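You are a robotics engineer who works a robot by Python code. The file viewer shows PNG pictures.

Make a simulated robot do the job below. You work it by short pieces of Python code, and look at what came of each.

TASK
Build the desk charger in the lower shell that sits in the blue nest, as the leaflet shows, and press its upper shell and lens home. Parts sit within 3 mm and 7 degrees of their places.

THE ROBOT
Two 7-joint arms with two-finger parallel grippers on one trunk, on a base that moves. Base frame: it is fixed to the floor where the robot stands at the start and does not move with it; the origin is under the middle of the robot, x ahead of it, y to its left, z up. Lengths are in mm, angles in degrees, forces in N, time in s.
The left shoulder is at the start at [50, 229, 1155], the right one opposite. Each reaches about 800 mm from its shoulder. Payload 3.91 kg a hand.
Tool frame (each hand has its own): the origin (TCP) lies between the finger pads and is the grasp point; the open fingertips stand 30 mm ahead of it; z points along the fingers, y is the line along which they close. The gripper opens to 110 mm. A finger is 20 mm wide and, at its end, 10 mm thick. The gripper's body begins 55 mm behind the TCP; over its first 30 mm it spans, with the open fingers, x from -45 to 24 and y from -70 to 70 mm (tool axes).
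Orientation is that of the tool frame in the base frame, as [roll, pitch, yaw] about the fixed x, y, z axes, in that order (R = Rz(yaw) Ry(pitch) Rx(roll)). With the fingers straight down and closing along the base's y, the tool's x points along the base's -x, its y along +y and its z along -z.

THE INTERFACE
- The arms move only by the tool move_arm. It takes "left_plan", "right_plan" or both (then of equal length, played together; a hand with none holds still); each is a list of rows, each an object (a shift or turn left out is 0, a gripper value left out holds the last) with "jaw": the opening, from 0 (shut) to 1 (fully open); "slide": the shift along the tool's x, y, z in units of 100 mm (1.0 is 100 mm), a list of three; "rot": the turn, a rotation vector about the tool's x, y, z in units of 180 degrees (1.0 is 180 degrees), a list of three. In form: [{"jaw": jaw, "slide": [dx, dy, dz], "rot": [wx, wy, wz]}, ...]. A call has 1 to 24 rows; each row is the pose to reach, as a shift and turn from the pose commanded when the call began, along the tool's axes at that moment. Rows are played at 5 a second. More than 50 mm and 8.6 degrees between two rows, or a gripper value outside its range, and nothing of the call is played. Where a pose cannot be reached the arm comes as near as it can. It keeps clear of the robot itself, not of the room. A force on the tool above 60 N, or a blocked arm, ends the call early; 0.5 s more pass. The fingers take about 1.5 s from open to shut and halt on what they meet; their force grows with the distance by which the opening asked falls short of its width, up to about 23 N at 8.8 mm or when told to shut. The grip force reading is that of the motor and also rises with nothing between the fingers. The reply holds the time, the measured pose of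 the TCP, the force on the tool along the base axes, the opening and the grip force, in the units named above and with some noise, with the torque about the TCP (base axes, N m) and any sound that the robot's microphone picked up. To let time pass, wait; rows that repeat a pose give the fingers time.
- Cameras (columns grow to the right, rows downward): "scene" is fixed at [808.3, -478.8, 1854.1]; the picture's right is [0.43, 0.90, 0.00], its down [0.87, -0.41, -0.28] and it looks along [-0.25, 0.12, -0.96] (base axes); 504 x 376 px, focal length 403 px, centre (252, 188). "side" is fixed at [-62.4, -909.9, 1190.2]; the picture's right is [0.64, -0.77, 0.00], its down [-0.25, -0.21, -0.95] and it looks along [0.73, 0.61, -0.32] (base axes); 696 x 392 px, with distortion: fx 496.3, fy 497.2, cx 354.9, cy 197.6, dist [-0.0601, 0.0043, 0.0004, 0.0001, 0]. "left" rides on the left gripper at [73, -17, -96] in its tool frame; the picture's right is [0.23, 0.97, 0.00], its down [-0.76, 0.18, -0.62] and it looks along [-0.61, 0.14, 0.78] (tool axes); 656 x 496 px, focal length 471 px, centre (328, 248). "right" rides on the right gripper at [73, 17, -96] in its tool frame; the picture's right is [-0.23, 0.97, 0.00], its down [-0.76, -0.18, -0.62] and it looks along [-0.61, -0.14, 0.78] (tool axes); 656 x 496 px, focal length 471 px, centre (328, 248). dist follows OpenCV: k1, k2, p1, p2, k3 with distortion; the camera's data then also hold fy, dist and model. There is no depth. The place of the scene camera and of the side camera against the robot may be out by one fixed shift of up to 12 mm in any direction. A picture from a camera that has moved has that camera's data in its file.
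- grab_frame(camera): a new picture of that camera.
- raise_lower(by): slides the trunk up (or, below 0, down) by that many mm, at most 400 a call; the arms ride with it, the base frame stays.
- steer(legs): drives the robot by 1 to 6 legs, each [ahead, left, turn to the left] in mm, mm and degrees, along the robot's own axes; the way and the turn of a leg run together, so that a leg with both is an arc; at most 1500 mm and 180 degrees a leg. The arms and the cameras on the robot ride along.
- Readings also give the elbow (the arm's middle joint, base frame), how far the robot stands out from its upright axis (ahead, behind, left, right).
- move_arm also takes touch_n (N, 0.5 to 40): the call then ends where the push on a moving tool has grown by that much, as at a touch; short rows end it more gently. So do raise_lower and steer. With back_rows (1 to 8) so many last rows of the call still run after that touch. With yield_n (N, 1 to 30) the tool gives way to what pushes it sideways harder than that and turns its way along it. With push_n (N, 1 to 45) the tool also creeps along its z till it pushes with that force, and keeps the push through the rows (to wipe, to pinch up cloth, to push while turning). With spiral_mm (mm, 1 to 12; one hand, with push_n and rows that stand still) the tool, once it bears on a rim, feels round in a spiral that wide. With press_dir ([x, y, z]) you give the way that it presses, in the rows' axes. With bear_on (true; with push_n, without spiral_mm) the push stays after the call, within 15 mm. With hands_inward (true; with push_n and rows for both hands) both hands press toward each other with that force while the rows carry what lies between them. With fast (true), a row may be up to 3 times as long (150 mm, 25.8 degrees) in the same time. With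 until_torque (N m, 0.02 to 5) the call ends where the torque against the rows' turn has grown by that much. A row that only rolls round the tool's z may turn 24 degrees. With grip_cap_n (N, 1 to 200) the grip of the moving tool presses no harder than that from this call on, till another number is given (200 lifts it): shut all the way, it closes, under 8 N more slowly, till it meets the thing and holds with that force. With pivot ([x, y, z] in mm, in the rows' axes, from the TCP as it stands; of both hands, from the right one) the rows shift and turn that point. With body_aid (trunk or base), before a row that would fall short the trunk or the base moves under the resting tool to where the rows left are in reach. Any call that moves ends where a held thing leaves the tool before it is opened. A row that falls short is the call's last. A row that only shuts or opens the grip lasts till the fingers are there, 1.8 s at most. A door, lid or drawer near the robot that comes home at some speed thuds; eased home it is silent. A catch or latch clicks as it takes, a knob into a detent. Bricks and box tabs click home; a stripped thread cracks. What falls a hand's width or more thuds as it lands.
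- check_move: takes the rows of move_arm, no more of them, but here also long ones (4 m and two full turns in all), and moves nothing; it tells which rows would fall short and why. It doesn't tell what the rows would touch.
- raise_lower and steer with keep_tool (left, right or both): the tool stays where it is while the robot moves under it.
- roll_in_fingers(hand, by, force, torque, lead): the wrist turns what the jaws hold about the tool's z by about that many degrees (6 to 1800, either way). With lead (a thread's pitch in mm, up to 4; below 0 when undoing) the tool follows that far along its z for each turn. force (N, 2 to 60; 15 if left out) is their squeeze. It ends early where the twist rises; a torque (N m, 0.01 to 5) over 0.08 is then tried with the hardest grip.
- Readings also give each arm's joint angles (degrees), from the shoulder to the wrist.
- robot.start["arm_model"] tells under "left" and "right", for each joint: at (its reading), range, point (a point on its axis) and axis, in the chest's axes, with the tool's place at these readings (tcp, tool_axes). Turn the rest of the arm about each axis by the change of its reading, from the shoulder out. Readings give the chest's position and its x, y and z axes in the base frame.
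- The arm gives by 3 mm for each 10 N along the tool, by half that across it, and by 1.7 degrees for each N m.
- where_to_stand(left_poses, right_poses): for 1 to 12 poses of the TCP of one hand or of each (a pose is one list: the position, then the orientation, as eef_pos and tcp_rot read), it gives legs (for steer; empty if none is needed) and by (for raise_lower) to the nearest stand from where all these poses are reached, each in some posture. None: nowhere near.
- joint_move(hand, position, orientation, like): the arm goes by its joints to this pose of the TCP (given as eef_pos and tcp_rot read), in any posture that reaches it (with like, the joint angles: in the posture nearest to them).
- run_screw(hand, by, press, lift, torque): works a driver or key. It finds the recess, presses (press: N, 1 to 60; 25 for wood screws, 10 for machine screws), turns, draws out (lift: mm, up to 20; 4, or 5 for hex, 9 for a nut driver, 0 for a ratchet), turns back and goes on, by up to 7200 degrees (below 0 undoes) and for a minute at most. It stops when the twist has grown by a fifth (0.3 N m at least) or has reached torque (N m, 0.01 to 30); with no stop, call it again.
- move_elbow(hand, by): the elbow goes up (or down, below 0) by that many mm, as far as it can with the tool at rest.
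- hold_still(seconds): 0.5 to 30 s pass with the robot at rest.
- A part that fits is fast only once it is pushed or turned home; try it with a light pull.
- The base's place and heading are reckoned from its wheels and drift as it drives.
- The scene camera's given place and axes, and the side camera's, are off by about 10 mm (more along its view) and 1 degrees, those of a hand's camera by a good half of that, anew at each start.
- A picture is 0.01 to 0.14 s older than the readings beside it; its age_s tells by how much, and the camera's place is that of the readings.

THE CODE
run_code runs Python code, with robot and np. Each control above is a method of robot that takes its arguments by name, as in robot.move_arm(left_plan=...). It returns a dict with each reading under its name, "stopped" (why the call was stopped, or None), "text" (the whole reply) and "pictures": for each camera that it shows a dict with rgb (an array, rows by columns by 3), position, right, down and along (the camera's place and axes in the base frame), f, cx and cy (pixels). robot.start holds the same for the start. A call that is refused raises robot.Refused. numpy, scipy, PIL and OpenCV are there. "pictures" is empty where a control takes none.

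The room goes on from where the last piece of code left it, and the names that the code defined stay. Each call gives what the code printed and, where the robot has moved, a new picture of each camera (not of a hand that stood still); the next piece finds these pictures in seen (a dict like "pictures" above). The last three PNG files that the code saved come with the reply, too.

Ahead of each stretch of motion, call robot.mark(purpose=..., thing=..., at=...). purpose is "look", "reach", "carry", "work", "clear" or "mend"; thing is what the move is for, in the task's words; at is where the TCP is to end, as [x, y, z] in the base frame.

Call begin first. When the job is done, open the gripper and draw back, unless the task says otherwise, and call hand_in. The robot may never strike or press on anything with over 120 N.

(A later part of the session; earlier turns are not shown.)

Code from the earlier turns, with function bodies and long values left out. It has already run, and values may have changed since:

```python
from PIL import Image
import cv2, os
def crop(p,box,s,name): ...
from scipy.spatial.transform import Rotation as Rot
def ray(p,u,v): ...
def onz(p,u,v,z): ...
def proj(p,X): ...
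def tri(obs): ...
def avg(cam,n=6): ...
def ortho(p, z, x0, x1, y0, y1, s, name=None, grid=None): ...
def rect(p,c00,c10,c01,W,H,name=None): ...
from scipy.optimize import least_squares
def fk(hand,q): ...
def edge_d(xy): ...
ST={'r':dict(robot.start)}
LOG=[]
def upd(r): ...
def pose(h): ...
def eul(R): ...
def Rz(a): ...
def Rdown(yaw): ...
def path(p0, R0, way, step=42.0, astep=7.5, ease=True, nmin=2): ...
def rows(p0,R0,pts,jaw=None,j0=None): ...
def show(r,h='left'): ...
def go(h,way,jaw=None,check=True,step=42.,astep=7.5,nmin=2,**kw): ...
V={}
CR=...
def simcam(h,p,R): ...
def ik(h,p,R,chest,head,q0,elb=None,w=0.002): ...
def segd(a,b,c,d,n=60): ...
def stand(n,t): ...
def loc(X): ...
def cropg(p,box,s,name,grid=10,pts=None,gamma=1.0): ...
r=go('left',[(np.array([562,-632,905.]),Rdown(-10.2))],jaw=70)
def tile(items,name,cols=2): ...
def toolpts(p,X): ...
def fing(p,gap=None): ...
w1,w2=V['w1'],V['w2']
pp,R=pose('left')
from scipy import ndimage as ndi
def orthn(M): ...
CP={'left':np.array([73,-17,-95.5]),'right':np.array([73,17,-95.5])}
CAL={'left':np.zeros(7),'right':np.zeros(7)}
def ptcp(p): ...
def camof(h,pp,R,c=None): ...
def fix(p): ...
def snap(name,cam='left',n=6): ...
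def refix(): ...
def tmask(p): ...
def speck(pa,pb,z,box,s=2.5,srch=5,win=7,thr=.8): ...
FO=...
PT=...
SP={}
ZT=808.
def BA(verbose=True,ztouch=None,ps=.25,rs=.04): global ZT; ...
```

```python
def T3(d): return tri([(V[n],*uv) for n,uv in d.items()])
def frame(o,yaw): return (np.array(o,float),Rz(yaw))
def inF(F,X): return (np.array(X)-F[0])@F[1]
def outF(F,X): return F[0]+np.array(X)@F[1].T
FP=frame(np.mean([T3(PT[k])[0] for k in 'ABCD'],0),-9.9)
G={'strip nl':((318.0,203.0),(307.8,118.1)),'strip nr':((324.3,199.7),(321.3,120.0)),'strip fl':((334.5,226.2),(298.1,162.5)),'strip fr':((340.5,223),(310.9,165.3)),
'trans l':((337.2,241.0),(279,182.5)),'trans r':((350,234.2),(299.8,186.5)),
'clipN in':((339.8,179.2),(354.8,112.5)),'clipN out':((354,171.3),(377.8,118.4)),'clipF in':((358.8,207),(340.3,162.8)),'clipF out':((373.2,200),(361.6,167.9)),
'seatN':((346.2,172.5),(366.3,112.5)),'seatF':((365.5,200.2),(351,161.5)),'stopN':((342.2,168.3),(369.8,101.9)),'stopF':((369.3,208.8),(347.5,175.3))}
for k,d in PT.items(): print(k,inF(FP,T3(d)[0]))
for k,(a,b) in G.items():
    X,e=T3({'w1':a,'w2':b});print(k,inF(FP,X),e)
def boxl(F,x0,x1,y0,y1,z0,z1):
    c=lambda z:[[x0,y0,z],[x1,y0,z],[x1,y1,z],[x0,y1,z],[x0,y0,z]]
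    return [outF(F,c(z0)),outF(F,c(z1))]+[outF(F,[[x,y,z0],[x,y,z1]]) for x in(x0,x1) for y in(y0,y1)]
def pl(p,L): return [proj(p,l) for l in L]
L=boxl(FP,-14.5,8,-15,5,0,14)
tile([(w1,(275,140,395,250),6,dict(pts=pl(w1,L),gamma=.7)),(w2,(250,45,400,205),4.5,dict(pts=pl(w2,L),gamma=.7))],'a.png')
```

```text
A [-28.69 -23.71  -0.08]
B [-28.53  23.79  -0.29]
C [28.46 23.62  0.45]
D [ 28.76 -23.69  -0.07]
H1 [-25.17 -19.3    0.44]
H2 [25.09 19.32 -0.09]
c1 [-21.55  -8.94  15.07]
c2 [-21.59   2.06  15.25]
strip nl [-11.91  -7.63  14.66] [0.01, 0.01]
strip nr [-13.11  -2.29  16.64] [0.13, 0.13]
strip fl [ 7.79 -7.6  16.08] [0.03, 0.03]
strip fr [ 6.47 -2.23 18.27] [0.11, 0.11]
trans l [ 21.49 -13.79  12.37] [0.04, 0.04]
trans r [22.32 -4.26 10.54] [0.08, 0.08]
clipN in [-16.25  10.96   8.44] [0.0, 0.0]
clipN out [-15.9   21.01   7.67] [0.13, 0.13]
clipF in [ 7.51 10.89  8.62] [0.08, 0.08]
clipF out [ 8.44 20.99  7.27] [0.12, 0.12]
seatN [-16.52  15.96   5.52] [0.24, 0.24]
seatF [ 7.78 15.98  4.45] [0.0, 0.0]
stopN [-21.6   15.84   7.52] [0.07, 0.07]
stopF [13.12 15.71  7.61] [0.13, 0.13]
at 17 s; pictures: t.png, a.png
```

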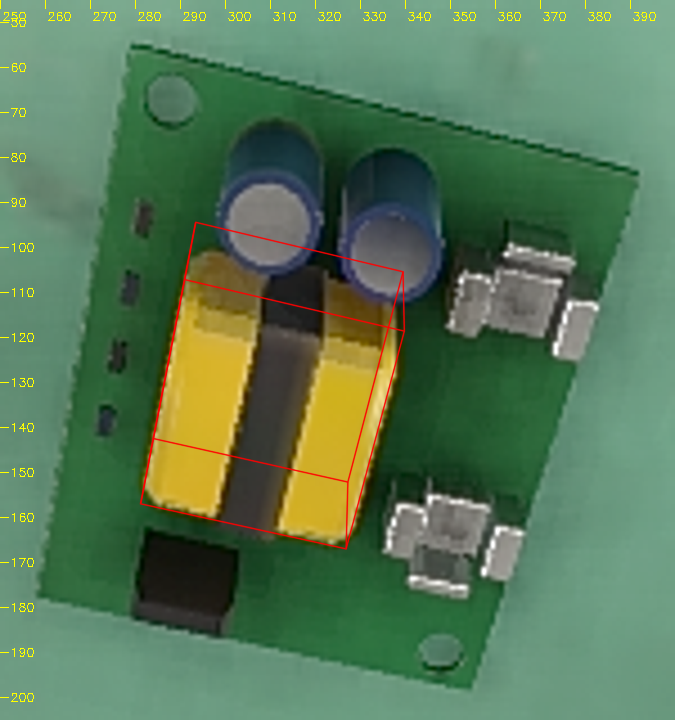

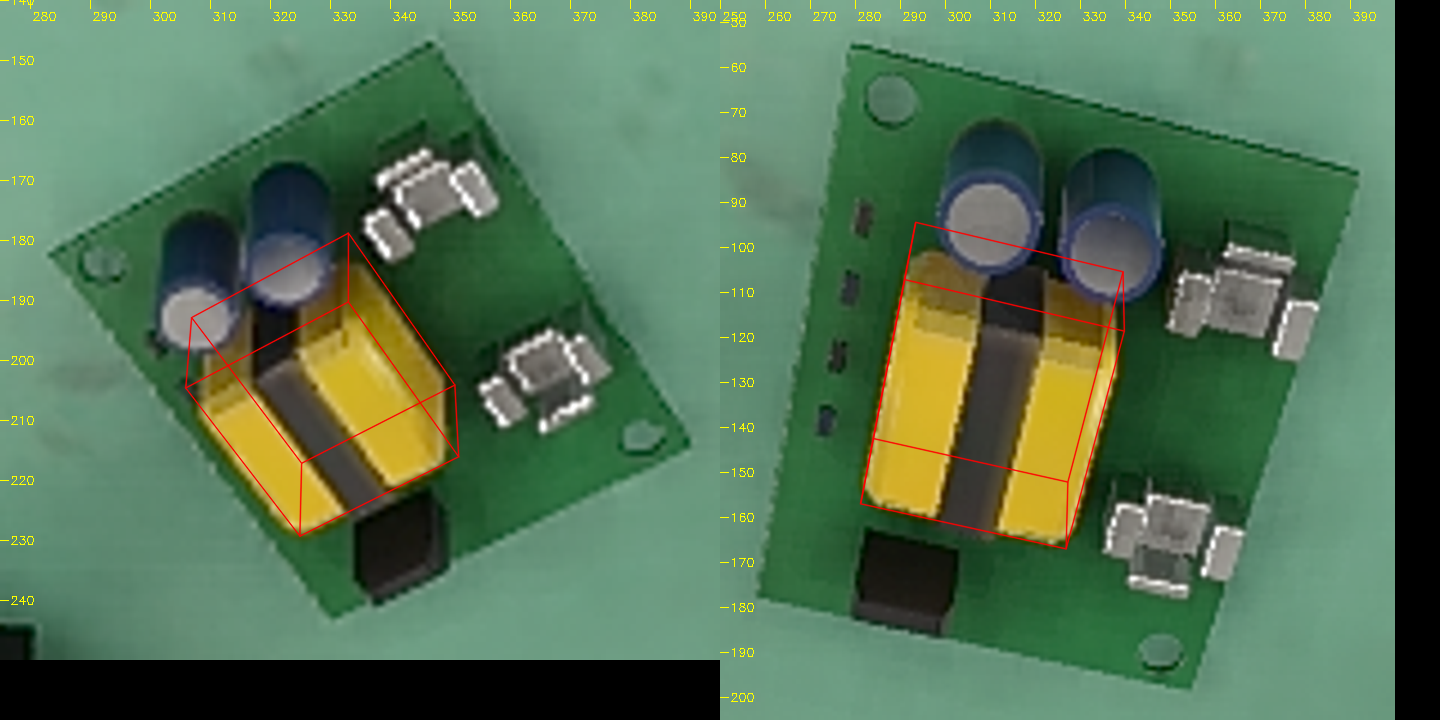

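```python
_crop_tmp='/tmp/t.png'
def cropg_im(p,box,s,grid=10,pts=None,gamma=1.0):
    rgb=p['rgb']
    if gamma!=1: rgb=(255*(rgb/255.)**gamma).astype(np.uint8)
    im=np.array(Image.fromarray(rgb).crop(box).resize((int((box[2]-box[0])*s),int((box[3]-box[1])*s)),Image.BICUBIC))
    for u in range(int(np.ceil(box[0]/grid)*grid),box[2],grid):
        x=int((u-box[0])*s);cv2.line(im,(x,0),(x,8),(255,255,0),1);cv2.putText(im,str(u),(x+2,20),0,.4,(255,255,0),1)
    for w in range(int(np.ceil(box[1]/grid)*grid),box[3],grid):
        y=int((w-box[1])*s);cv2.line(im,(0,y),(8,y),(255,255,0),1);cv2.putText(im,str(w),(10,y+4),0,.4,(255,255,0),1)
    if pts is not None:
        for q in pts:
            q=np.atleast_2d(q);xy=((q-box[:2])*s-.5)
            if len(q)==1: cv2.drawMarker(im,tuple(int(round(a)) for a in xy[0]),(255,0,0),cv2.MARKER_CROSS,9,1)
            else: cv2.polylines(im,[(xy*16).round().astype(np.int32)],False,(255,0,0),1,cv2.LINE_AA,4)
    return Image.fromarray(im)
def cropg(p,box,s,name,**kw): cropg_im(p,box,s,**kw).save(name)
def tile(items,name,cols=2):
    ims=[cropg_im(it[0],it[1],it[2],**(it[3] if len(it)>3 else {})) for it in items]
    w=max(i.width for i in ims);h=max(i.height for i in ims)
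    out=Image.new('RGB',(w*cols,h*((len(ims)+cols-1)//cols)))
    for k,i in enumerate(ims): out.paste(i,((k%cols)*w,(k//cols)*h))
    out.save(name)
def cur(h='left'):
    p=dict(robot.grab_frame(camera=h)['pictures'][h]);p['cam']=h;return ptcp(p)
def go(h,way,jaw=None,check=True,step=42.,astep=7.5,nmin=2,hold=0,**kw):
    p0,R0=cur(h);pts=path(p0,R0,way,step,astep,nmin=nmin);pts+=[pts[-1]]*hold;assert len(pts)<=24,len(pts)
    rw=rows(p0,R0,pts,jaw)
    if check=='only':
        c=robot.check_move(**{h+'_plan':rw});print(len(rw),c['text']);return c
    r=upd(robot.move_arm(**{h+'_plan':rw},**kw));show(r,h)
    p1,R1=cur(h);print('  err',p1-way[-1][0],Rot.from_matrix(R1@way[-1][1].T).as_rotvec(degrees=True))
    return r
tg=outF(FP,[-2,-5,15.5+7+30]);print(tg)
r=go('left',[(tg,Rdown(-9.9))],jaw=32,step=25)
w3=snap('w3')
L=boxl(FP,-12,8,-15,5,0,15.5)+boxl(FP,-28.6,28.6,-23.7,23.7,-1.6,0)
cropg(w3,(210,50,440,290),5.2,'a.png',pts=pl(w3,L),gamma=.7)
```

```text
[ 580.27 -637.26  852.66]
t 18.5 stop None pos [579.1, -637.3, 854.5] rot [179.7, -0.1, 169.9] F [0.2, 0.4, -0.1] T [0.01, 0.01, 0.02] gap 32.0 grip 0.0 q [65.0, 49.5, -95.8, 78.3, 78.1, -63.0, 104.0] elb [671.9, -390.8, 1184.7] chest [186.4, -213.2, 1279.1]
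  >> left joints allow a turn about the tool's z of: [270.0, -70.0]
  >> stops so far: 1
  err [ 0.28 -0.63  1.75] [ 0.28 -0.06 -0.19]
w3 tcp [ 580.56 -637.88  854.41] [179.71   0.01 169.91]
at 18 s; pictures: scene, left, side, a.png
```

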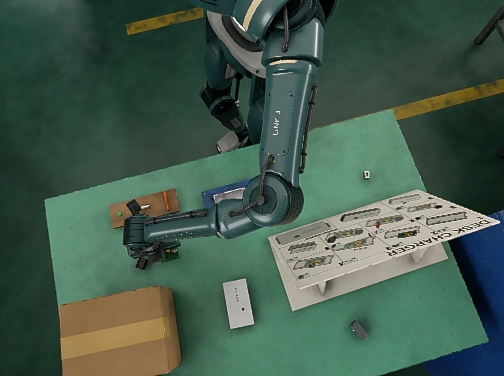

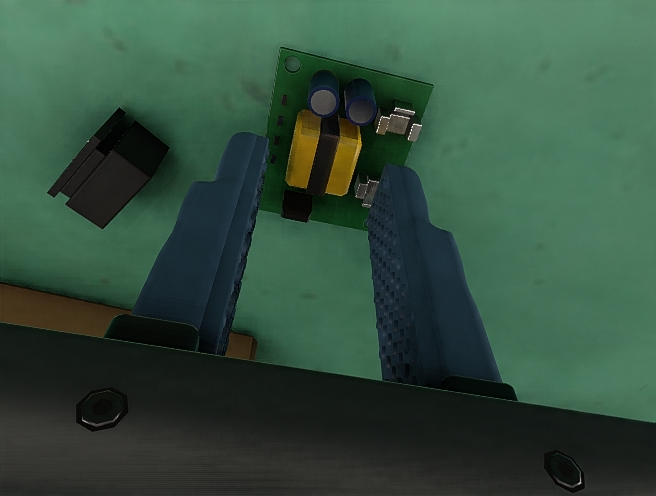

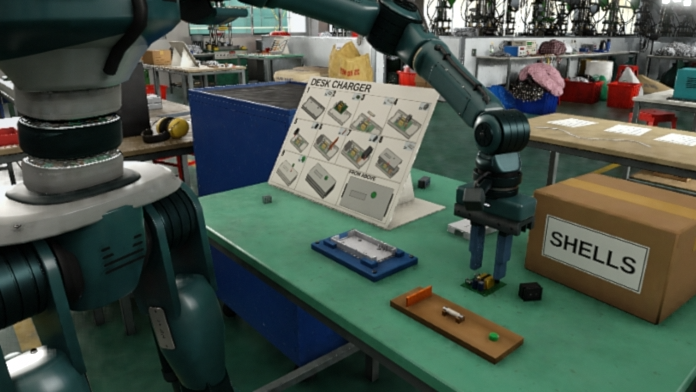

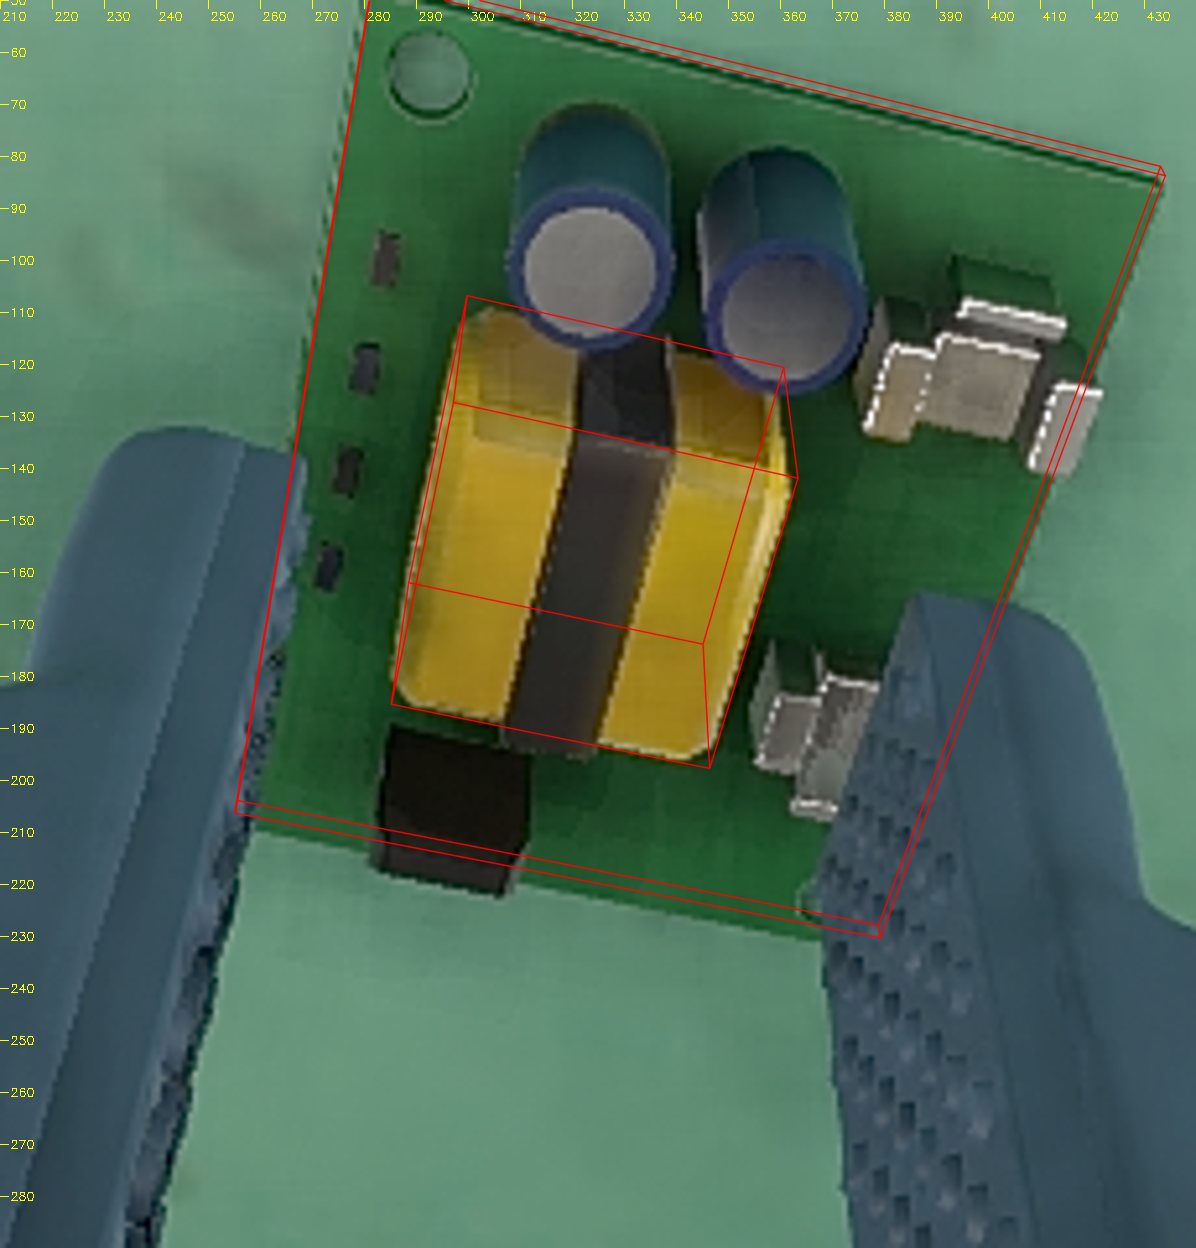

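```python
def shift(a,b,box):
    A=a['rgb'][box[1]:box[3],box[0]:box[2],1].astype(np.float32);Bq=b['rgb'][box[1]:box[3],box[0]:box[2],1].astype(np.float32)
    W=np.eye(2,3,dtype=np.float32);cv2.findTransformECC(A,Bq,W,cv2.MOTION_TRANSLATION,(3,60,1e-5),None,3);return W[:,2]
for i in range(4):
    r=upd(robot.hold_still(seconds=0.5));q=snap('tmp',n=2)
    print(r['time_s'],r['left_eef_pos'],r['left_tcp_rot'],r['chest position'],'pix shift',shift(w3,q,(270,40,440,150)),'pred',(proj(q,FP[0])-proj(w3,FP[0]))[0])
```

```text
tmp tcp [ 580.31 -637.62  854.54] [179.74   0.05 169.92]
19.0 [578.9, -637.1, 854.6] [179.7, 0.0, 169.9] [186.4, -213.2, 1279.1] pix shift [-0.79  0.77] pred [-0.74  0.37]
tmp tcp [ 580.42 -637.61  854.65] [179.74   0.06 169.93]
19.5 [579.0, -637.1, 854.8] [179.7, 0.0, 169.9] [186.4, -213.2, 1279.1] pix shift [-0.66  0.37] pred [-0.75 -0.09]
tmp tcp [ 580.42 -637.6   854.65] [179.74   0.06 169.94]
20.0 [579.0, -637.1, 854.7] [179.7, 0.0, 169.9] [186.4, -213.2, 1279.1] pix shift [-0.68  0.23] pred [-0.78 -0.09]
tmp tcp [ 580.42 -637.6   854.65] [179.73   0.06 169.94]
20.5 [579.0, -637.1, 854.7] [179.7, 0.0, 169.9] [186.4, -213.2, 1279.1] pix shift [-0.73  0.37] pred [-0.79 -0.09]
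at 20 s; pictures: scene, side
```

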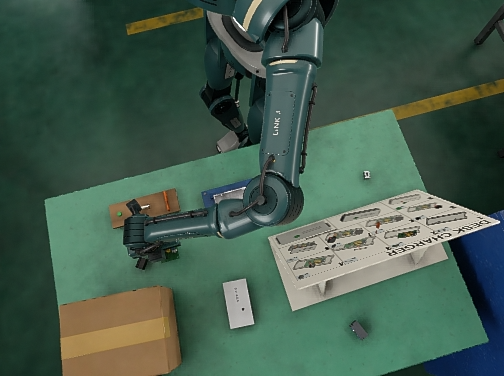

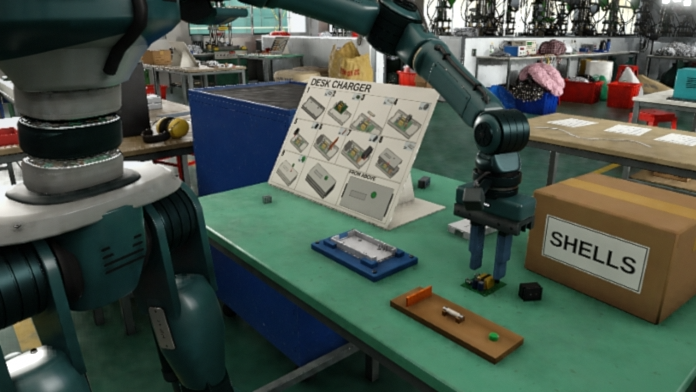

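```python
w3=snap('w3')
tile([(w3,(255,35,315,85),10,dict(gamma=.7)),(w3,(395,65,455,115),10,dict(gamma=.7)),(w3,(235,125,295,225),6,dict(gamma=.7)),(w3,(350,150,410,250),6,dict(gamma=.7))],'a.png')
cropg(w3,(35,95,185,240),7,'b.png',gamma=.5)
```

```text
w3 tcp [ 580.42 -637.6   854.65] [179.73   0.06 169.94]
at 20 s; pictures: a.png, b.png
```

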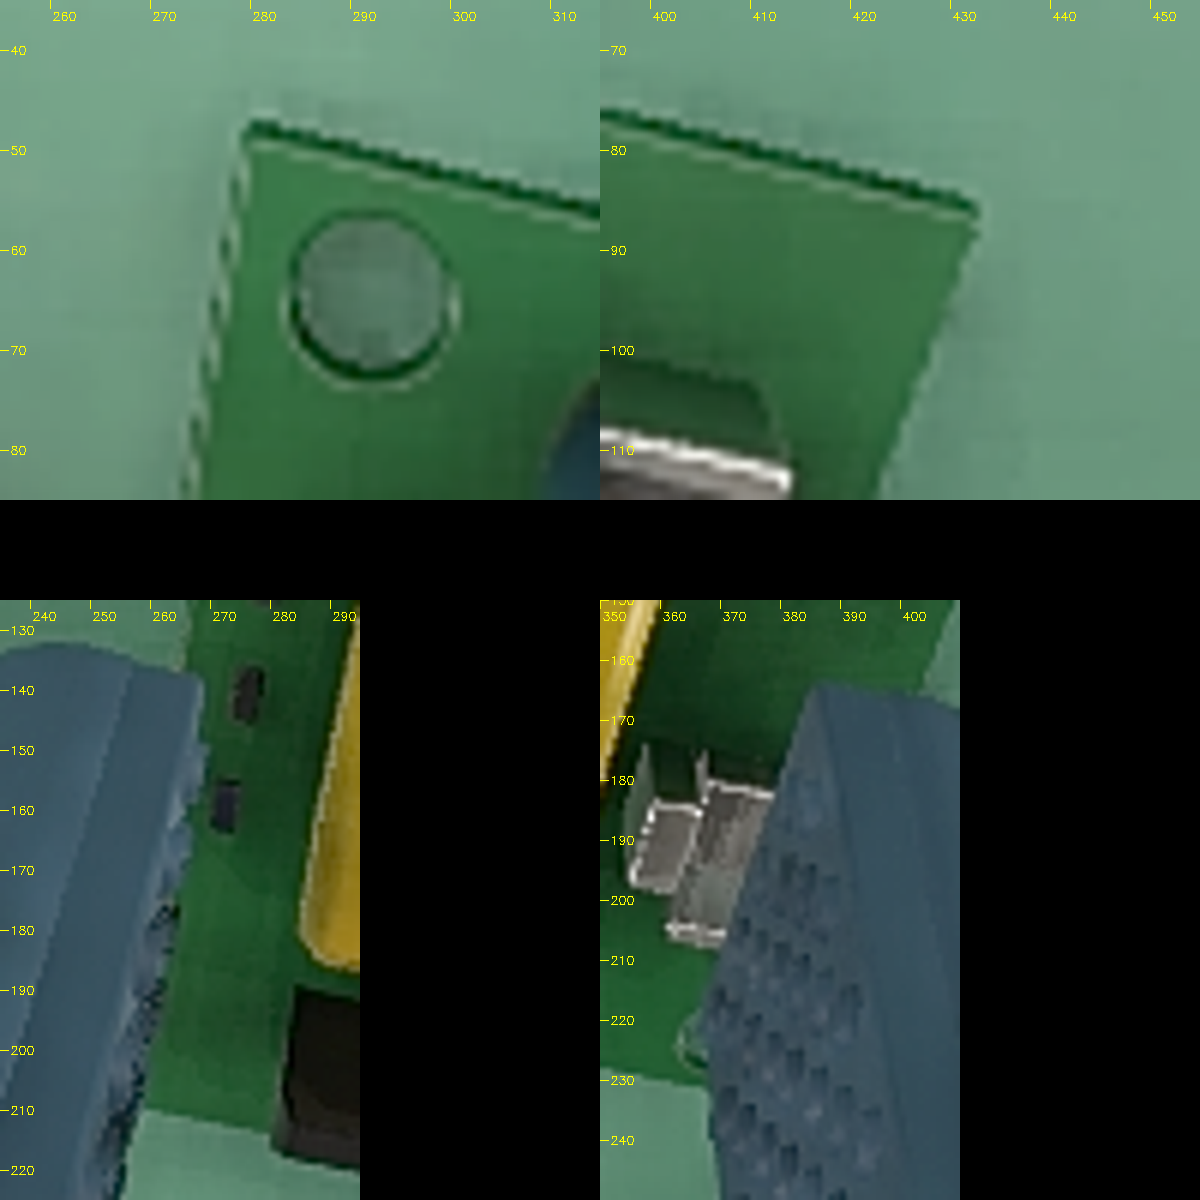

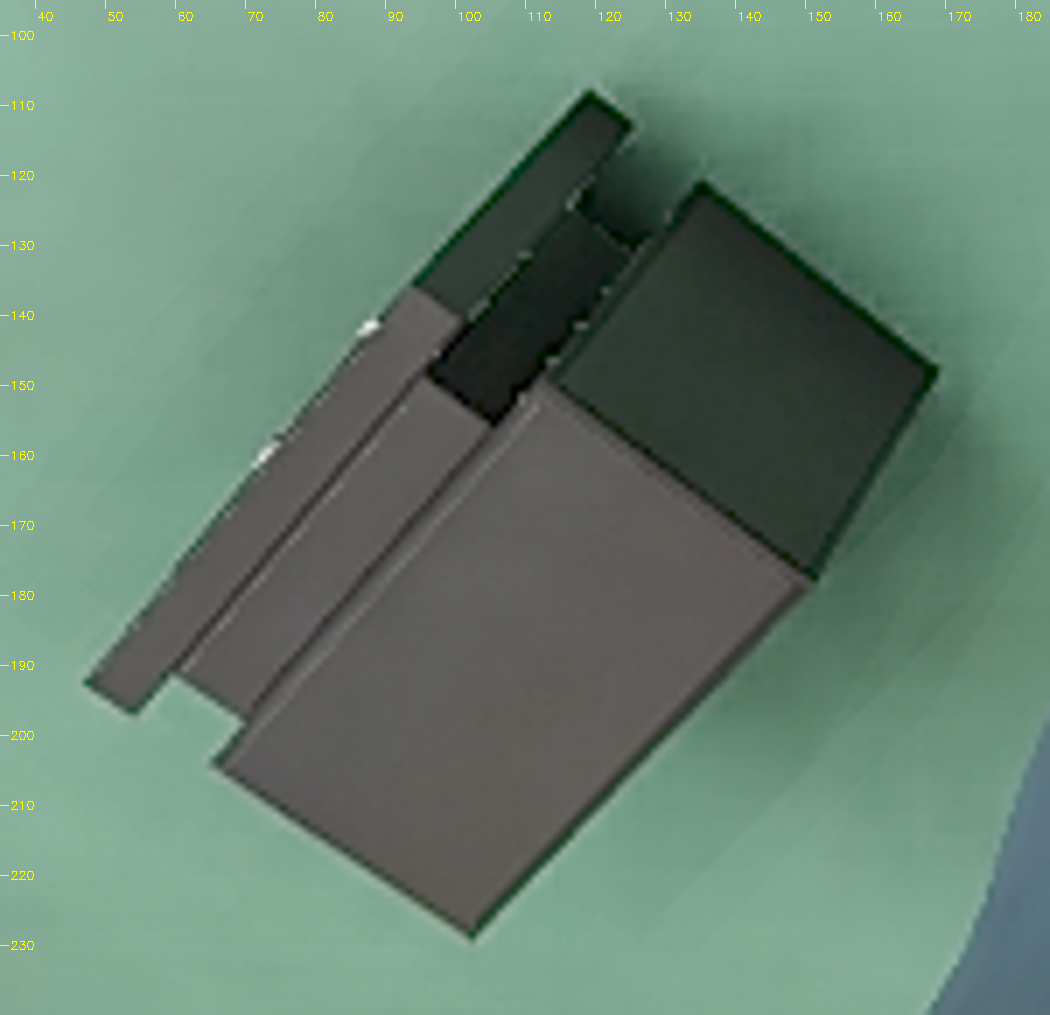

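```python
PT['A']['w3']=(279.6,48.3);PT['B']['w3']=(433.0,87.3);PT['H1']['w3']=(292.0,64.4);PT['c1']['w3']=(322.7,102.7);PT['c2']['w3']=(360.4,111.3)
FO+=[('w3',-1,1,268.8,137.5),('w3',1,1,385.8,163.7),('w3',1,-1,366.7,219.2)]
for k,a,b in (('i_ftn',(250.3,261.7),(94.0,135.6)),('i_ftf',(252.3,291.8),(47.0,192.6)),('i_btn',(277.8,262.8),(151.7,177.9)),('i_btf',(279.2,292.7),(102.4,229.3)),('i_gtf',(261.1,291.8),(65.3,204.3)),('i_bbn',(280.8,244.3),(169.3,147.9)),('i_gbn',(262.1,244.0),(135.3,120.7)),('i_fbn',(253.5,243.6),(119.3,107.7))):
    PT[k]={'w1':a,'w3':b}
bx=(480,760,-800,-440)
for k in (('w1','w2'),('w1','w3'),('w2','w3')):
    SP[k]=speck(V[k[0]],V[k[1]],ZT,bx,srch=3);print(k,len(SP[k]))
s=BA(ps=.6,rs=.1)
for k,d in PT.items(): print(k,T3(d))
```

```text
('w1', 'w2') 34
('w1', 'w3') 9
('w2', 'w3') 11
cal [ -4.29   3.99   4.62   0.28  -0.28  -0.5    0.4  799.55   9.63   0.8   29.96]
sd  [0.37 0.35 0.73 0.11 0.13 0.08 0.92 1.28 0.09 0.16 0.5 ]
{'fing': 0.86, 'speck': 1.79, 'pts': 0.35, 'prior': 0.75}
w1 [ 0.1  -0.21  0.02  0.05 -0.1   0.01]
w2 [-0.01 -0.04  0.59  0.   -0.01 -0.06]
w3 [-0.09  0.25 -0.61 -0.07  0.03  0.04]
A (array([ 550.81, -651.36,  799.99]), [0.48, 0.19, 0.4])
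B (array([ 559.13, -604.38,  800.36]), [0.43, 0.29, 0.72])
C (array([ 614.94, -614.46,  800.84]), [0.01, 0.01])
D (array([ 607.04, -661.09,  800.43]), [0.03, 0.03])
H1 (array([ 555.05, -647.62,  800.52]), [0.33, 0.17, 0.41])
H2 (array([ 610.88, -618.1 ,  800.31]), [0.13, 0.13])
c1 (array([ 560.4 , -637.96,  815.35]), [0.34, 0.18, 0.49])
c2 (array([ 562.24, -627.1 ,  815.53]), [0.39, 0.13, 0.46])
i_ftn (array([ 573.14, -703.78,  818.  ]), [0.39, 0.39])
i_ftf (array([ 590.59, -720.14,  822.69]), [0.44, 0.44])
i_btn (array([ 584.35, -688.09,  821.42]), [0.32, 0.32])
i_btf (array([ 604.17, -707.01,  821.95]), [0.42, 0.42])
i_gtf (array([ 595.68, -716.81,  821.02]), [0.47, 0.47])
i_bbn (array([ 585.31, -688.86,  799.57]), [0.4, 0.4])
i_gbn (array([ 576.09, -698.34,  799.96]), [0.34, 0.34])
i_fbn (array([ 571.76, -702.48,  800.24]), [0.43, 0.43])
at 20 s; pictures: none, as the robot has not moved
```

```python
RD={'w1':([505.6,-573.3,973.2],[-180,.1,124.8]),'w2':([561.9,-632,906.4],[-179.9,-.1,170.1]),'w3':([579,-637.1,854.7],[179.7,0,169.9])}
for n,(a,b) in RD.items():
    V[n]['rd']=(np.array(a),Rot.from_euler('xyz',b,degrees=True).as_matrix())
    print(n,ptcp(V[n])[0]-a,Rot.from_matrix(ptcp(V[n])[1]@V[n]['rd'][1].T).as_rotvec(degrees=True))
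MODE=['cam']
def fix(p):
    p['tcp']=ptcp(p)
    if MODE[0]=='rd' and 'rd' in p: p['tcp']=p['rd']
    if MODE[0]=='mix' and 'rd' in p: p['tcp']=(p['rd'][0],p['tcp'][1])
    p.update(camof(p['cam'],*p['tcp']));return p
for m in ('rd','mix','cam'):
    MODE[0]=m;refix();print(m);s=BA(ps=.3,rs=.06);print(s.cost)
# forward kinematics from the joint readings
for r_ in LOG[-8:]:
    p_,R_,_,_=fk('left',r_['left_joint angles']);Rc=np.array(r_['chest axes']).T
    print(np.array(r_['left_eef_pos'])-(Rc@p_+r_['chest position']))
```

```text
w1 [ 0.32 -0.18  0.11] [-0.01  0.12  0.02]
w2 [ 1.29  0.33 -1.23] [-0.16 -0.03  0.1 ]
w3 [ 1.42 -0.5  -0.05] [-0.04 -0.05  0.04]
rd
cal [ -4.48   4.52   4.75   0.35  -0.47  -0.51   0.36 800.56   9.61   0.73  29.95]
sd  [0.34 0.27 0.71 0.08 0.1  0.08 0.88 0.84 0.09 0.16 0.5 ]
{'fing': 0.86, 'speck': 1.8, 'pts': 0.35, 'prior': 0.74}
w1 [-0.22 -0.19  0.15  0.02 -0.04 -0.04]
w2 [ 0.17  0.37 -0.14 -0.01  0.    0.01]
w3 [ 0.04 -0.14 -0.01 -0.02  0.01  0.02]
118.19766138054634
mix
cal [ -4.54   4.16   4.9    0.31  -0.33  -0.47   0.34 800.43   9.6    0.7   29.95]
sd  [0.35 0.27 0.71 0.08 0.1  0.08 0.88 0.85 0.09 0.16 0.5 ]
{'fing': 0.9, 'speck': 1.81, 'pts': 0.33, 'prior': 0.8}
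w1 [-0.23 -0.28  0.24 -0.01 -0.06 -0.01]
w2 [ 0.15  0.44 -0.19  0.02  0.01 -0.05]
w3 [ 0.07 -0.1  -0.05 -0.04  0.02  0.04]
120.3889447468196
cam
cal [ -4.33   3.93   4.63   0.29  -0.25  -0.49   0.5  799.53   9.62   0.79  29.96]
sd  [0.35 0.27 0.71 0.08 0.1  0.08 0.9  0.92 0.09 0.16 0.5 ]
{'fing': 0.87, 'speck': 1.8, 'pts': 0.34, 'prior': 0.9}
w1 [ 0.15 -0.15  0.03  0.03 -0.06  0.  ]
w2 [-0.02 -0.06  0.54  0.   -0.01 -0.05]
w3 [-0.12  0.21 -0.62 -0.04  0.02  0.04]
121.02390333449863
[ 0.44 -2.14  0.85]
[ 0.17 -0.16 -0.85]
[-0.12 -0.63 -1.09]
[-0.43  0.25  0.04]
[ 0.43  0.35 -0.07]
[0.53 0.35 0.13]
[0.53 0.35 0.03]
[0.53 0.35 0.03]
at 20 s; pictures: none, as the robot has not moved
```

```python
def meanpose(a,b): return ((a[0]+b[0])/2,orthn(a[1]+b[1]))
def fix(p):
    p['tcp']=ptcp(p)
    if 'rd' in p: p['tcp']=meanpose(p['tcp'],p['rd'])
    p.update(camof(p['cam'],*p['tcp']));return p
def snap(name,cam='left',n=6):
    p=avg(cam,n);p['gap']=ST['r'].get(cam+'_finger_gap');p['cam']=cam;V[name]=p
    if cam in('left','right'):
        p['rd']=pose(cam);fix(p);print(name,'tcp',p['tcp'][0],eul(p['tcp'][1]),'cam-rd',ptcp(p)[0]-p['rd'][0])
    return p
def cur(h='left'):
    p=dict(robot.grab_frame(camera=h)['pictures'][h]);p['cam']=h;return meanpose(ptcp(p),pose(h))
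def prune(th=1.6):
    for (a,b),ms in SP.items():
        SP[(a,b)]=[m for m in ms if np.linalg.norm(proj(V[b],onz(V[a],*m[0],ZT))[0]-m[1])<th]
refix();s=BA(False,ps=.4,rs=.06);prune(2.5);s=BA(ps=.4,rs=.06);print({k:len(v) for k,v in SP.items()})
FP=frame(np.mean([T3(PT[k])[0] for k in 'ABCD'],0),-9.9);print(FP[0])
for k in ('A','B','C','D','H1','H2','c1','c2'): print(k,inF(FP,T3(PT[k])[0]))
for k,c in (('clipN in',(381.8,125.8)),('clipN out',(414.3,133.1)),('seatN',(397.5,124.7)),('stopN',(403.7,111.6)),('clipF in',(361.5,191.3)),('strip nl',(320.5,134)),('strip nr',(338.5,137.5))):
    X,e=T3({'w1':G[k][0],'w2':G[k][1],'w3':c});print(k,inF(FP,X),e)
print('tcp in board',inF(FP,w3['tcp'][0]))
```

```text
cal [ -4.51   4.21   4.69   0.35  -0.34  -0.49   0.13 800.24   9.61   0.77  29.96]
sd  [0.35 0.28 0.71 0.08 0.11 0.08 0.87 0.98 0.09 0.16 0.5 ]
{'fing': 0.86, 'speck': 0.9, 'pts': 0.39, 'prior': 0.71}
w1 [-0.01 -0.27  0.16  0.01 -0.03 -0.03]
w2 [ 0.05  0.17  0.2   0.   -0.   -0.02]
w3 [-0.04  0.09 -0.39 -0.01  0.01  0.05]
{('w1', 'w2'): 32, ('w1', 'w3'): 8, ('w2', 'w3'): 9}
[ 582.75 -632.87  800.05]
A [-28.8  -23.69  -0.12]
B [-28.71  24.05   0.45]
C [28.51 23.6   0.29]
D [ 29.   -23.96  -0.62]
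H1 [-25.26 -19.27   0.4 ]
H2 [25.14 19.3  -0.26]
c1 [-21.62  -8.82  15.23]
c2 [-21.69   2.2   15.48]
clipN in [-16.17  11.02   8.4 ] [0.13, 0.22, 0.35]
clipN out [-16.19  21.25   8.47] [0.3, 0.26, 0.42]
seatN [-16.59  16.11   5.84] [0.38, 0.08, 0.36]
stopN [-21.78  16.04   7.99] [0.06, 0.3, 0.33]
clipF in [ 7.39 10.99  9.06] [0.13, 0.3, 0.38]
strip nl [-12.13  -7.44  15.1 ] [0.11, 0.26, 0.31]
strip nr [-13.19  -2.16  16.93] [0.04, 0.35, 0.34]
tcp in board [-2.23 -4.93 54.63]
at 20 s; pictures: none, as the robot has not moved
```

```python
def rel(h,d,jaw=None,n=2,rot=None,hold=0,**kw):
    p0,R0=cur(h);d=np.array(d,float)
    pts=[(p0+d*(i+1)/n,R0 if rot is None else Rot.from_rotvec(np.array(rot)*(i+1)/n,degrees=True).as_matrix()@R0) for i in range(n)]
    pts+=[pts[-1]]*hold
    r=upd(robot.move_arm(**{h+'_plan':rows(p0,R0,pts,jaw)},**kw));show(r,h)
    p1,R1=cur(h);print('  moved',p1-p0,Rot.from_matrix(R1@R0.T).as_rotvec(degrees=True));return r
def grip(h,mm,n=1,**kw):
    r=upd(robot.move_arm(**{h+'_plan':[{'jaw':mm/110}]*n},**kw));show(r,h);return r
r=go('left',[(outF(FP,[-2.3,-5,40.4]),Rdown(-9.9))],step=8,touch_n=3)
if not r['stopped']: r=grip('left',0)
g1=snap('g1')
cropg(g1,(210,50,460,300),4.8,'a.png',gamma=.7)
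```

```text
t 21.6 stop None pos [578.6, -637.5, 840.8] rot [179.7, 0.0, 169.9] F [0.5, 0.0, 0.0] T [0.0, 0.0, 0.02] gap 32.0 grip 0.0 q [63.4, 48.3, -95.8, 76.2, 77.7, -61.5, 103.4] elb [665.7, -390.9, 1178.6] chest [186.5, -213.2, 1279.1]
  >> left joints allow a turn about the tool's z of: [270.0, -70.0]
  >> stops so far: 1
  err [-0.02 -0.22  0.32] [ 0.27 -0.07 -0.12]
t 22.1 stop None pos [578.8, -637.2, 840.8] rot [-179.8, -0.2, 169.9] F [-0.7, -0.2, 0.1] T [0.02, -0.01, 0.0] gap 19.1 grip 23.0 q [63.3, 48.6, -95.7, 76.5, 77.6, -61.0, 103.4] elb [664.6, -390.0, 1179.5] chest [186.4, -213.2, 1279.1]
  >> left joints allow a turn about the tool's z of: [270.0, -70.0]
  >> stops so far: 1
g1 tcp [ 579.21 -638.22  840.46] [-179.82   -0.15  169.93] cam-rd [ 0.83 -2.04 -0.68]
at 22 s; pictures: scene, left, side, a.png
```

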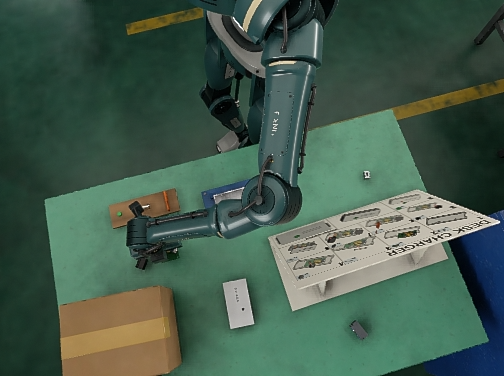

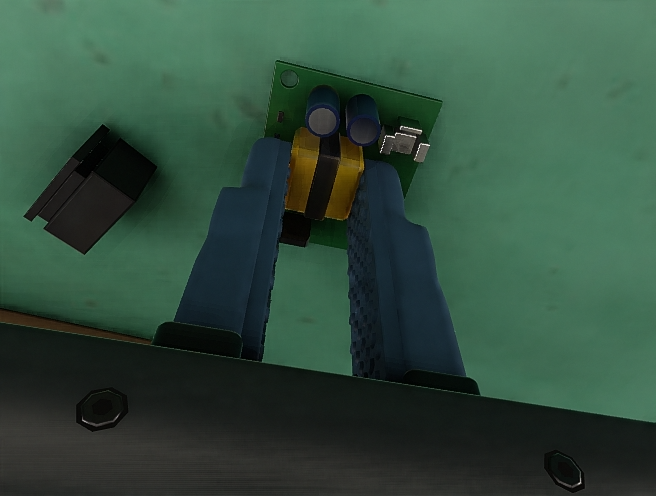

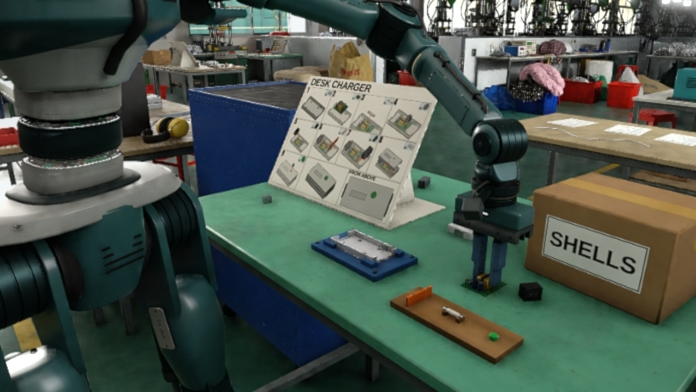

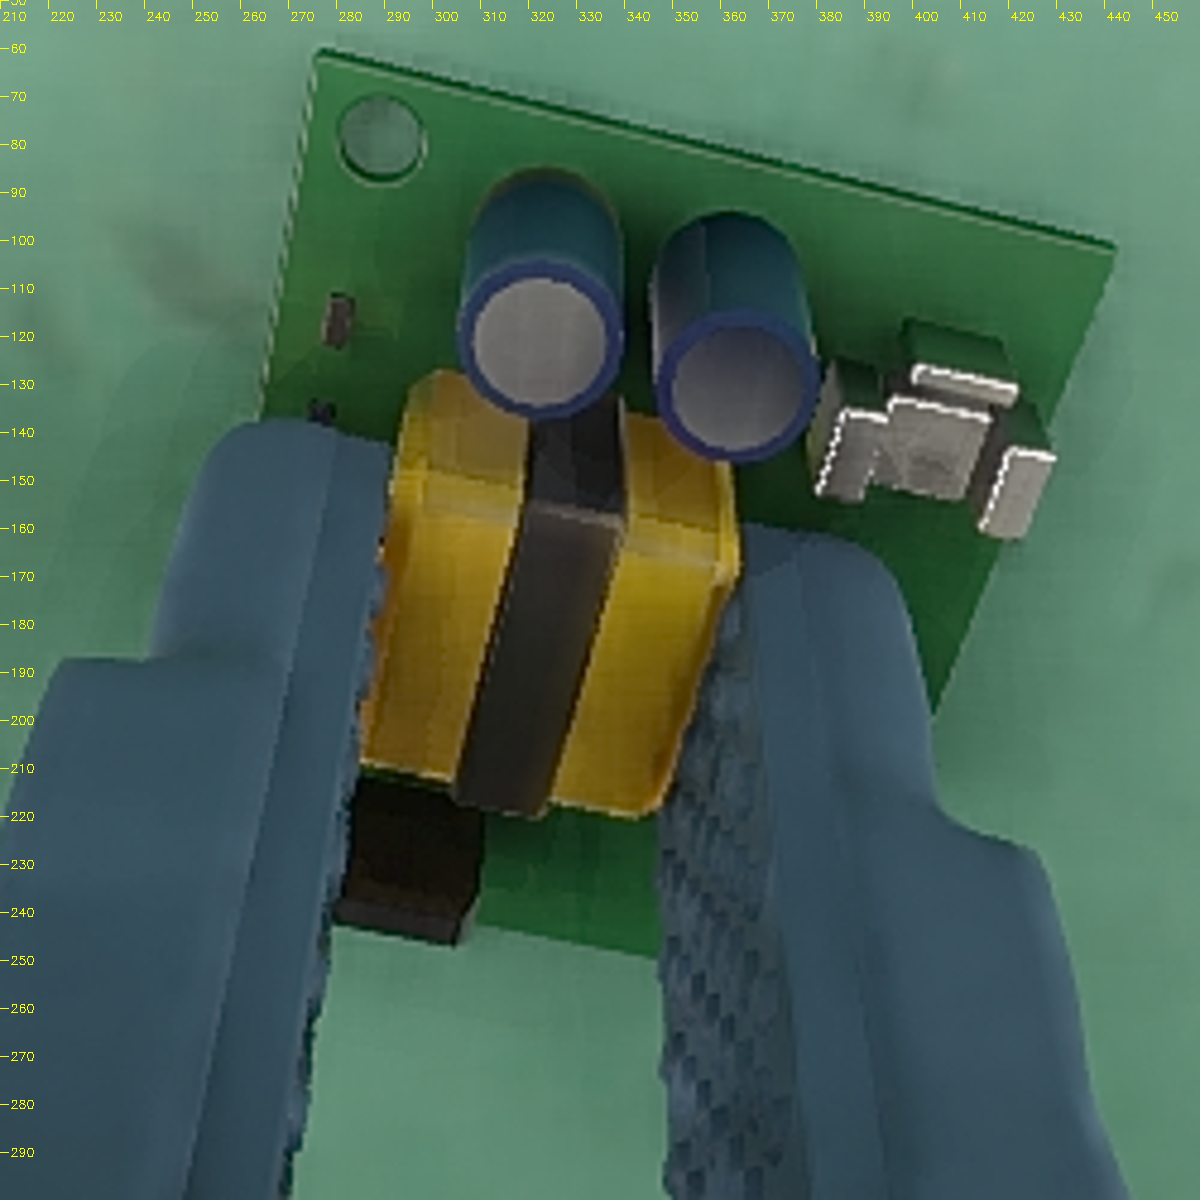

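```python
for k in (('w1','g1'),('w2','g1'),('w3','g1')):
    SP[k]=speck(V[k[0]],V[k[1]],ZT,bx,srch=4);print(k,len(SP[k]))
def track(pa,pb,uv,X,w=9,sr=10):
    # match a patch round uv (3D point X) from pa in pb, warped as a level plane
    s=4.;box=(X[0]-w*.6,X[0]+w*.6,X[1]-w*.6,X[1]+w*.6);m=sr*.4
    A=ortho(pa,X[2],*box,s).astype(np.float32);Bm=ortho(pb,X[2],box[0]-m,box[1]+m,box[2]-m,box[3]+m,s).astype(np.float32)
    c=cv2.matchTemplate(Bm,A,cv2.TM_CCOEFF_NORMED);a,b=np.unravel_index(c.argmax(),c.shape)
    if min(a,b)==0 or a==c.shape[0]-1 or b==c.shape[1]-1: return None,0
    da=.5*(c[a-1,b]-c[a+1,b])/(c[a-1,b]-2*c[a,b]+c[a+1,b]);db=.5*(c[a,b-1]-c[a,b+1])/(c[a,b-1]-2*c[a,b]+c[a,b+1])
    X0=onz(pa,*uv,X[2])
    return proj(pb,X0+[m-(a+da)/s,m-(b+db)/s,0])[0],c.max()
for k in [k for k in PT if k.startswith('i_')]:
    X=T3(PT[k])[0];uv,c=track(w3,g1,PT[k]['w3'],X,w=5);print(k,uv,c,None if uv is None else uv-proj(g1,X)[0])
    if c>.9: PT[k]['g1']=tuple(uv)
s=BA(False,ps=1,rs=.3);prune(3);s=BA(ps=1,rs=.3)
for n in ('w1','w2','w3','g1'): print(n,'cam-avg',ptcp(V[n])[0]-V[n]['tcp'][0],Rot.from_matrix(ptcp(V[n])[1]@V[n]['tcp'][1].T).as_rotvec(degrees=True))
```

```text
('w1', 'g1') 7
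('w2', 'g1') 6
('w3', 'g1') 5
i_ftn [ 72.8  156.39] 0.8928069 [-5.59 -2.7 ]
i_ftf [ 23.35 216.31] 0.9638364 [-5.79 -2.56]
i_btn [136.31 201.49] 0.965083 [-4.68 -2.91]
i_btf [ 84.43 254.74] 0.98148906 [-4.99 -2.23]
i_gtf [ 43.64 228.68] 0.98619026 [-5.77 -1.95]
i_bbn [157.38 166.61] 0.9783693 [-4.23 -2.67]
i_gbn [120.46 138.25] 0.9787917 [-4.36 -2.8 ]
i_fbn [102.67 124.47] 0.9852273 [-4.71 -2.67]
cal [ -4.36   4.39   4.6    0.33  -0.42  -0.52   0.16 800.49   9.63   0.8   29.96]
sd  [0.48 0.5  0.76 0.18 0.19 0.09 0.94 1.54 0.09 0.16 0.5 ]
{'fing': 0.83, 'speck': 0.87, 'pts': 0.38, 'prior': 0.63}
g1 [ 0.74  0.86 -0.22 -0.02 -0.01  0.02]
w1 [-0.29 -0.55  0.2   0.08 -0.1  -0.06]
w2 [-0.15 -0.06  0.3   0.05  0.01 -0.07]
w3 [-0.26 -0.2  -0.28  0.05  0.01  0.02]
w1 cam-avg [ 0.16 -0.09  0.06] [-0.    0.06  0.01]
w2 cam-avg [ 0.65  0.17 -0.61] [-0.08 -0.02  0.05]
w3 cam-avg [ 0.71 -0.25 -0.02] [-0.02 -0.03  0.02]
g1 cam-avg [ 0.41 -1.02 -0.34] [ 0.01 -0.05  0.03]
at 22 s; pictures: none, as the robot has not moved
```

```python
def meanpose(a,b): return (.3*a[0]+.7*b[0],orthn(a[1]+b[1]))
g1['rd']=pose('left');refix();s=BA(ps=.6,rs=.06)
print(onz(w1,520.5,59.7,812),tri([(w1,520.5,59.7),(w2,630,149)]))
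FS=frame([538,-420,812],-99.5)
shellL=boxl(FS,-58,58,-31,31,0,14)
ims=[]
for p_,yw in (([545,-505,905],-45),([560,-490,900],-30),([500,-440,895],-85),([490,-410,900],-99.5)):
    c=camof('left',np.array(p_,float),Rdown(yw));ims.append((g1,(0,0,656,400),1,dict(pts=pl(c,shellL),grid=100)))
tile(ims,'a.png')
```

```text
cal [ -4.54   4.29   4.65   0.38  -0.37  -0.49   0.15 800.67   9.61   0.77  29.96]
sd  [0.35 0.28 0.72 0.08 0.11 0.08 0.87 1.09 0.09 0.16 0.5 ]
{'fing': 0.85, 'speck': 0.88, 'pts': 0.37, 'prior': 0.69}
g1 [ 0.63  0.56 -0.22 -0.02 -0.    0.04]
w1 [-0.24 -0.54  0.27  0.01 -0.03 -0.04]
w2 [-0.08  0.13  0.12  0.01  0.01 -0.04]
w3 [-0.24 -0.14 -0.17 -0.    0.    0.03]
[ 575.56 -502.05  812.  ] (array([ 575.08, -502.12,  812.77]), [0.11, 0.11])
at 22 s; pictures: a.png
```

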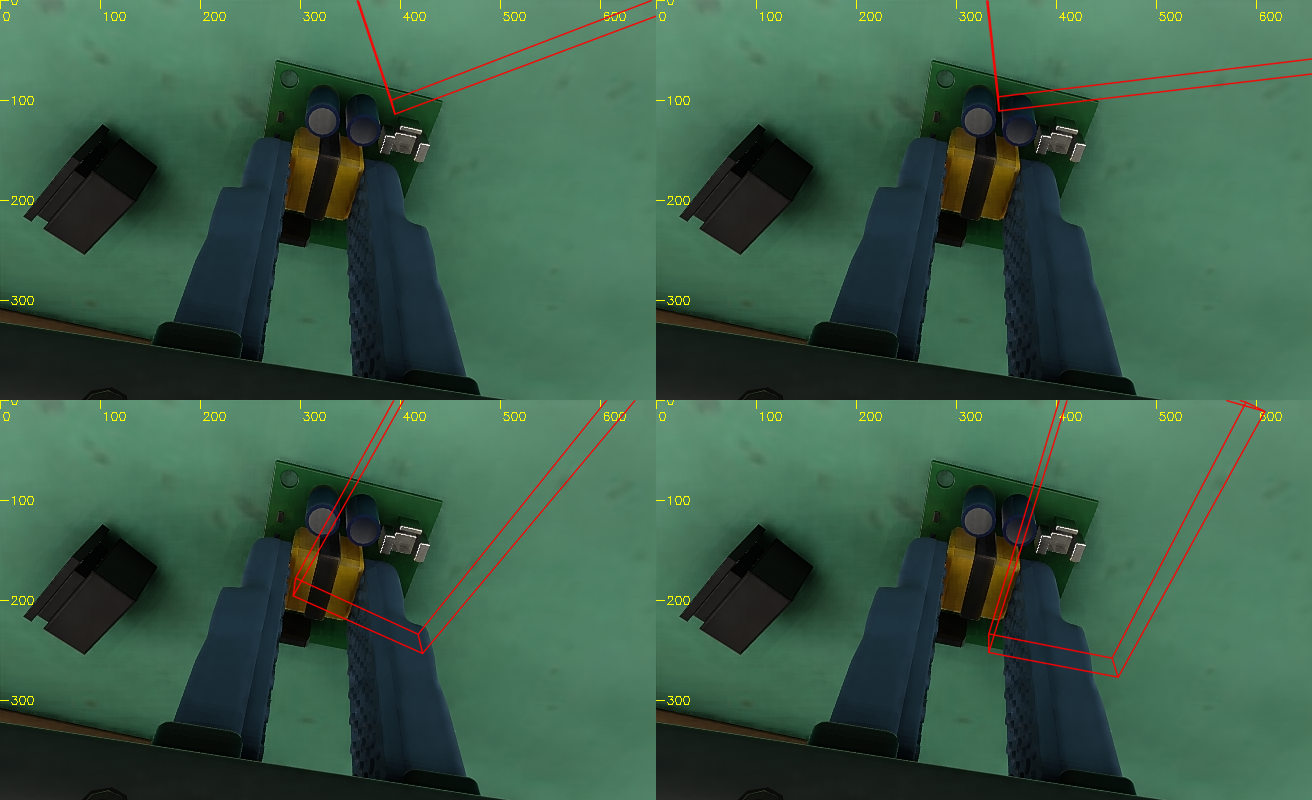

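```python
def vis(c,X,poly):
    uv=proj(c,X);ok=(uv[:,0]>8)&(uv[:,0]<648)&(uv[:,1]>8)&(uv[:,1]<315+.15*uv[:,0])
    return ok&np.array([cv2.pointPolygonTest(np.float32(poly),(float(a),float(b)),True)<-6 for a,b in uv])
poly=[(276,60),(442,100),(404,200),(426,226),(465,372),(175,322),(222,187),(262,137)]
K=outF(FS,[[-34,-19.3,6],[16,19.3,6],[-34,19.3,6],[16,-19.3,6],[-58,-31,14],[58,-31,14],[58,31,14],[-58,31,14],[24,27,12],[24,-27,12]])
a0=np.array([579,-638,870.]);a1=np.array([539,-411,875.]);res=[]
for x in range(440,660,15):
  for y in range(-560,-330,15):
    for z in (885,905,930):
      for yw in (-15,-35,-55,-75,-99.5):
        p_=np.array([x,y,z],float);n=vis(camof('left',p_,Rdown(yw)),K,poly).sum()
        if n>=9: res.append((-n,round(np.linalg.norm(p_-a0)+np.linalg.norm(p_-a1)),x,y,z,yw))
res.sort();print(res[:12]);print([r_ for r_ in res if r_[0]==-9][:8]);print([r_ for r_ in res if r_[5]<-70][:8])
```

```text
[(np.int64(-10), 386, 635, -380, 930, -99.5), (np.int64(-10), 405, 635, -365, 930, -99.5), (np.int64(-10), 413, 635, -350, 905, -99.5), (np.int64(-10), 425, 605, -335, 930, -75), (np.int64(-10), 462, 650, -335, 930, -99.5), (np.int64(-9), 334, 455, -545, 930, -15), (np.int64(-9), 346, 590, -380, 930, -75), (np.int64(-9), 349, 620, -380, 885, -99.5), (np.int64(-9), 354, 635, -395, 905, -99.5), (np.int64(-9), 355, 620, -380, 905, -99.5), (np.int64(-9), 368, 635, -395, 930, -99.5), (np.int64(-9), 371, 620, -380, 930, -99.5)]
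[(np.int64(-9), 334, 455, -545, 930, -15), (np.int64(-9), 346, 590, -380, 930, -75), (np.int64(-9), 349, 620, -380, 885, -99.5), (np.int64(-9), 354, 635, -395, 905, -99.5), (np.int64(-9), 355, 620, -380, 905, -99.5), (np.int64(-9), 368, 635, -395, 930, -99.5), (np.int64(-9), 371, 620, -380, 930, -99.5), (np.int64(-9), 372, 635, -380, 905, -99.5)]
[(np.int64(-10), 386, 635, -380, 930, -99.5), (np.int64(-10), 405, 635, -365, 930, -99.5), (np.int64(-10), 413, 635, -350, 905, -99.5), (np.int64(-10), 425, 605, -335, 930, -75), (np.int64(-10), 462, 650, -335, 930, -99.5), (np.int64(-9), 346, 590, -380, 930, -75), (np.int64(-9), 349, 620, -380, 885, -99.5), (np.int64(-9), 354, 635, -395, 905, -99.5)]
at 22 s; pictures: none, as the robot has not moved
```

```python
robot.mark(purpose='carry',thing='circuit board',at=[539.,-411.,850.])
way=[(np.array([579,-632,880.]),Rdown(-12)),(np.array([615,-390,892.]),Rdown(-99.5))]
r=go('left',way,step=36)
n1=snap('n1')
cropg(n1,(0,0,300,300),4.2,'a.png',grid=20)
```

```text
t 25.6 stop None pos [612.4, -390.3, 890.3] rot [179.9, -0.3, 80.6] F [-1.1, -0.4, -0.3] T [0.01, -0.01, 0.0] gap 19.1 grip 23.7 q [59.0, 92.1, -105.1, 124.4, 60.6, -53.0, 24.4] elb [728.1, -187.7, 1271.1] chest [186.8, -215.1, 1279.3]
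  >> left joints allow a turn about the tool's z of: [190.0, -140.0]
  >> stops so far: 1
  err [-2.07 -0.4  -1.3 ] [ 0.24 -0.07  0.15]
n1 tcp [ 612.93 -390.4   890.7 ] [179.97  -0.25  80.65] cam-rd [ 1.78 -0.34  1.33]
at 26 s; pictures: scene, left, side, a.png
```

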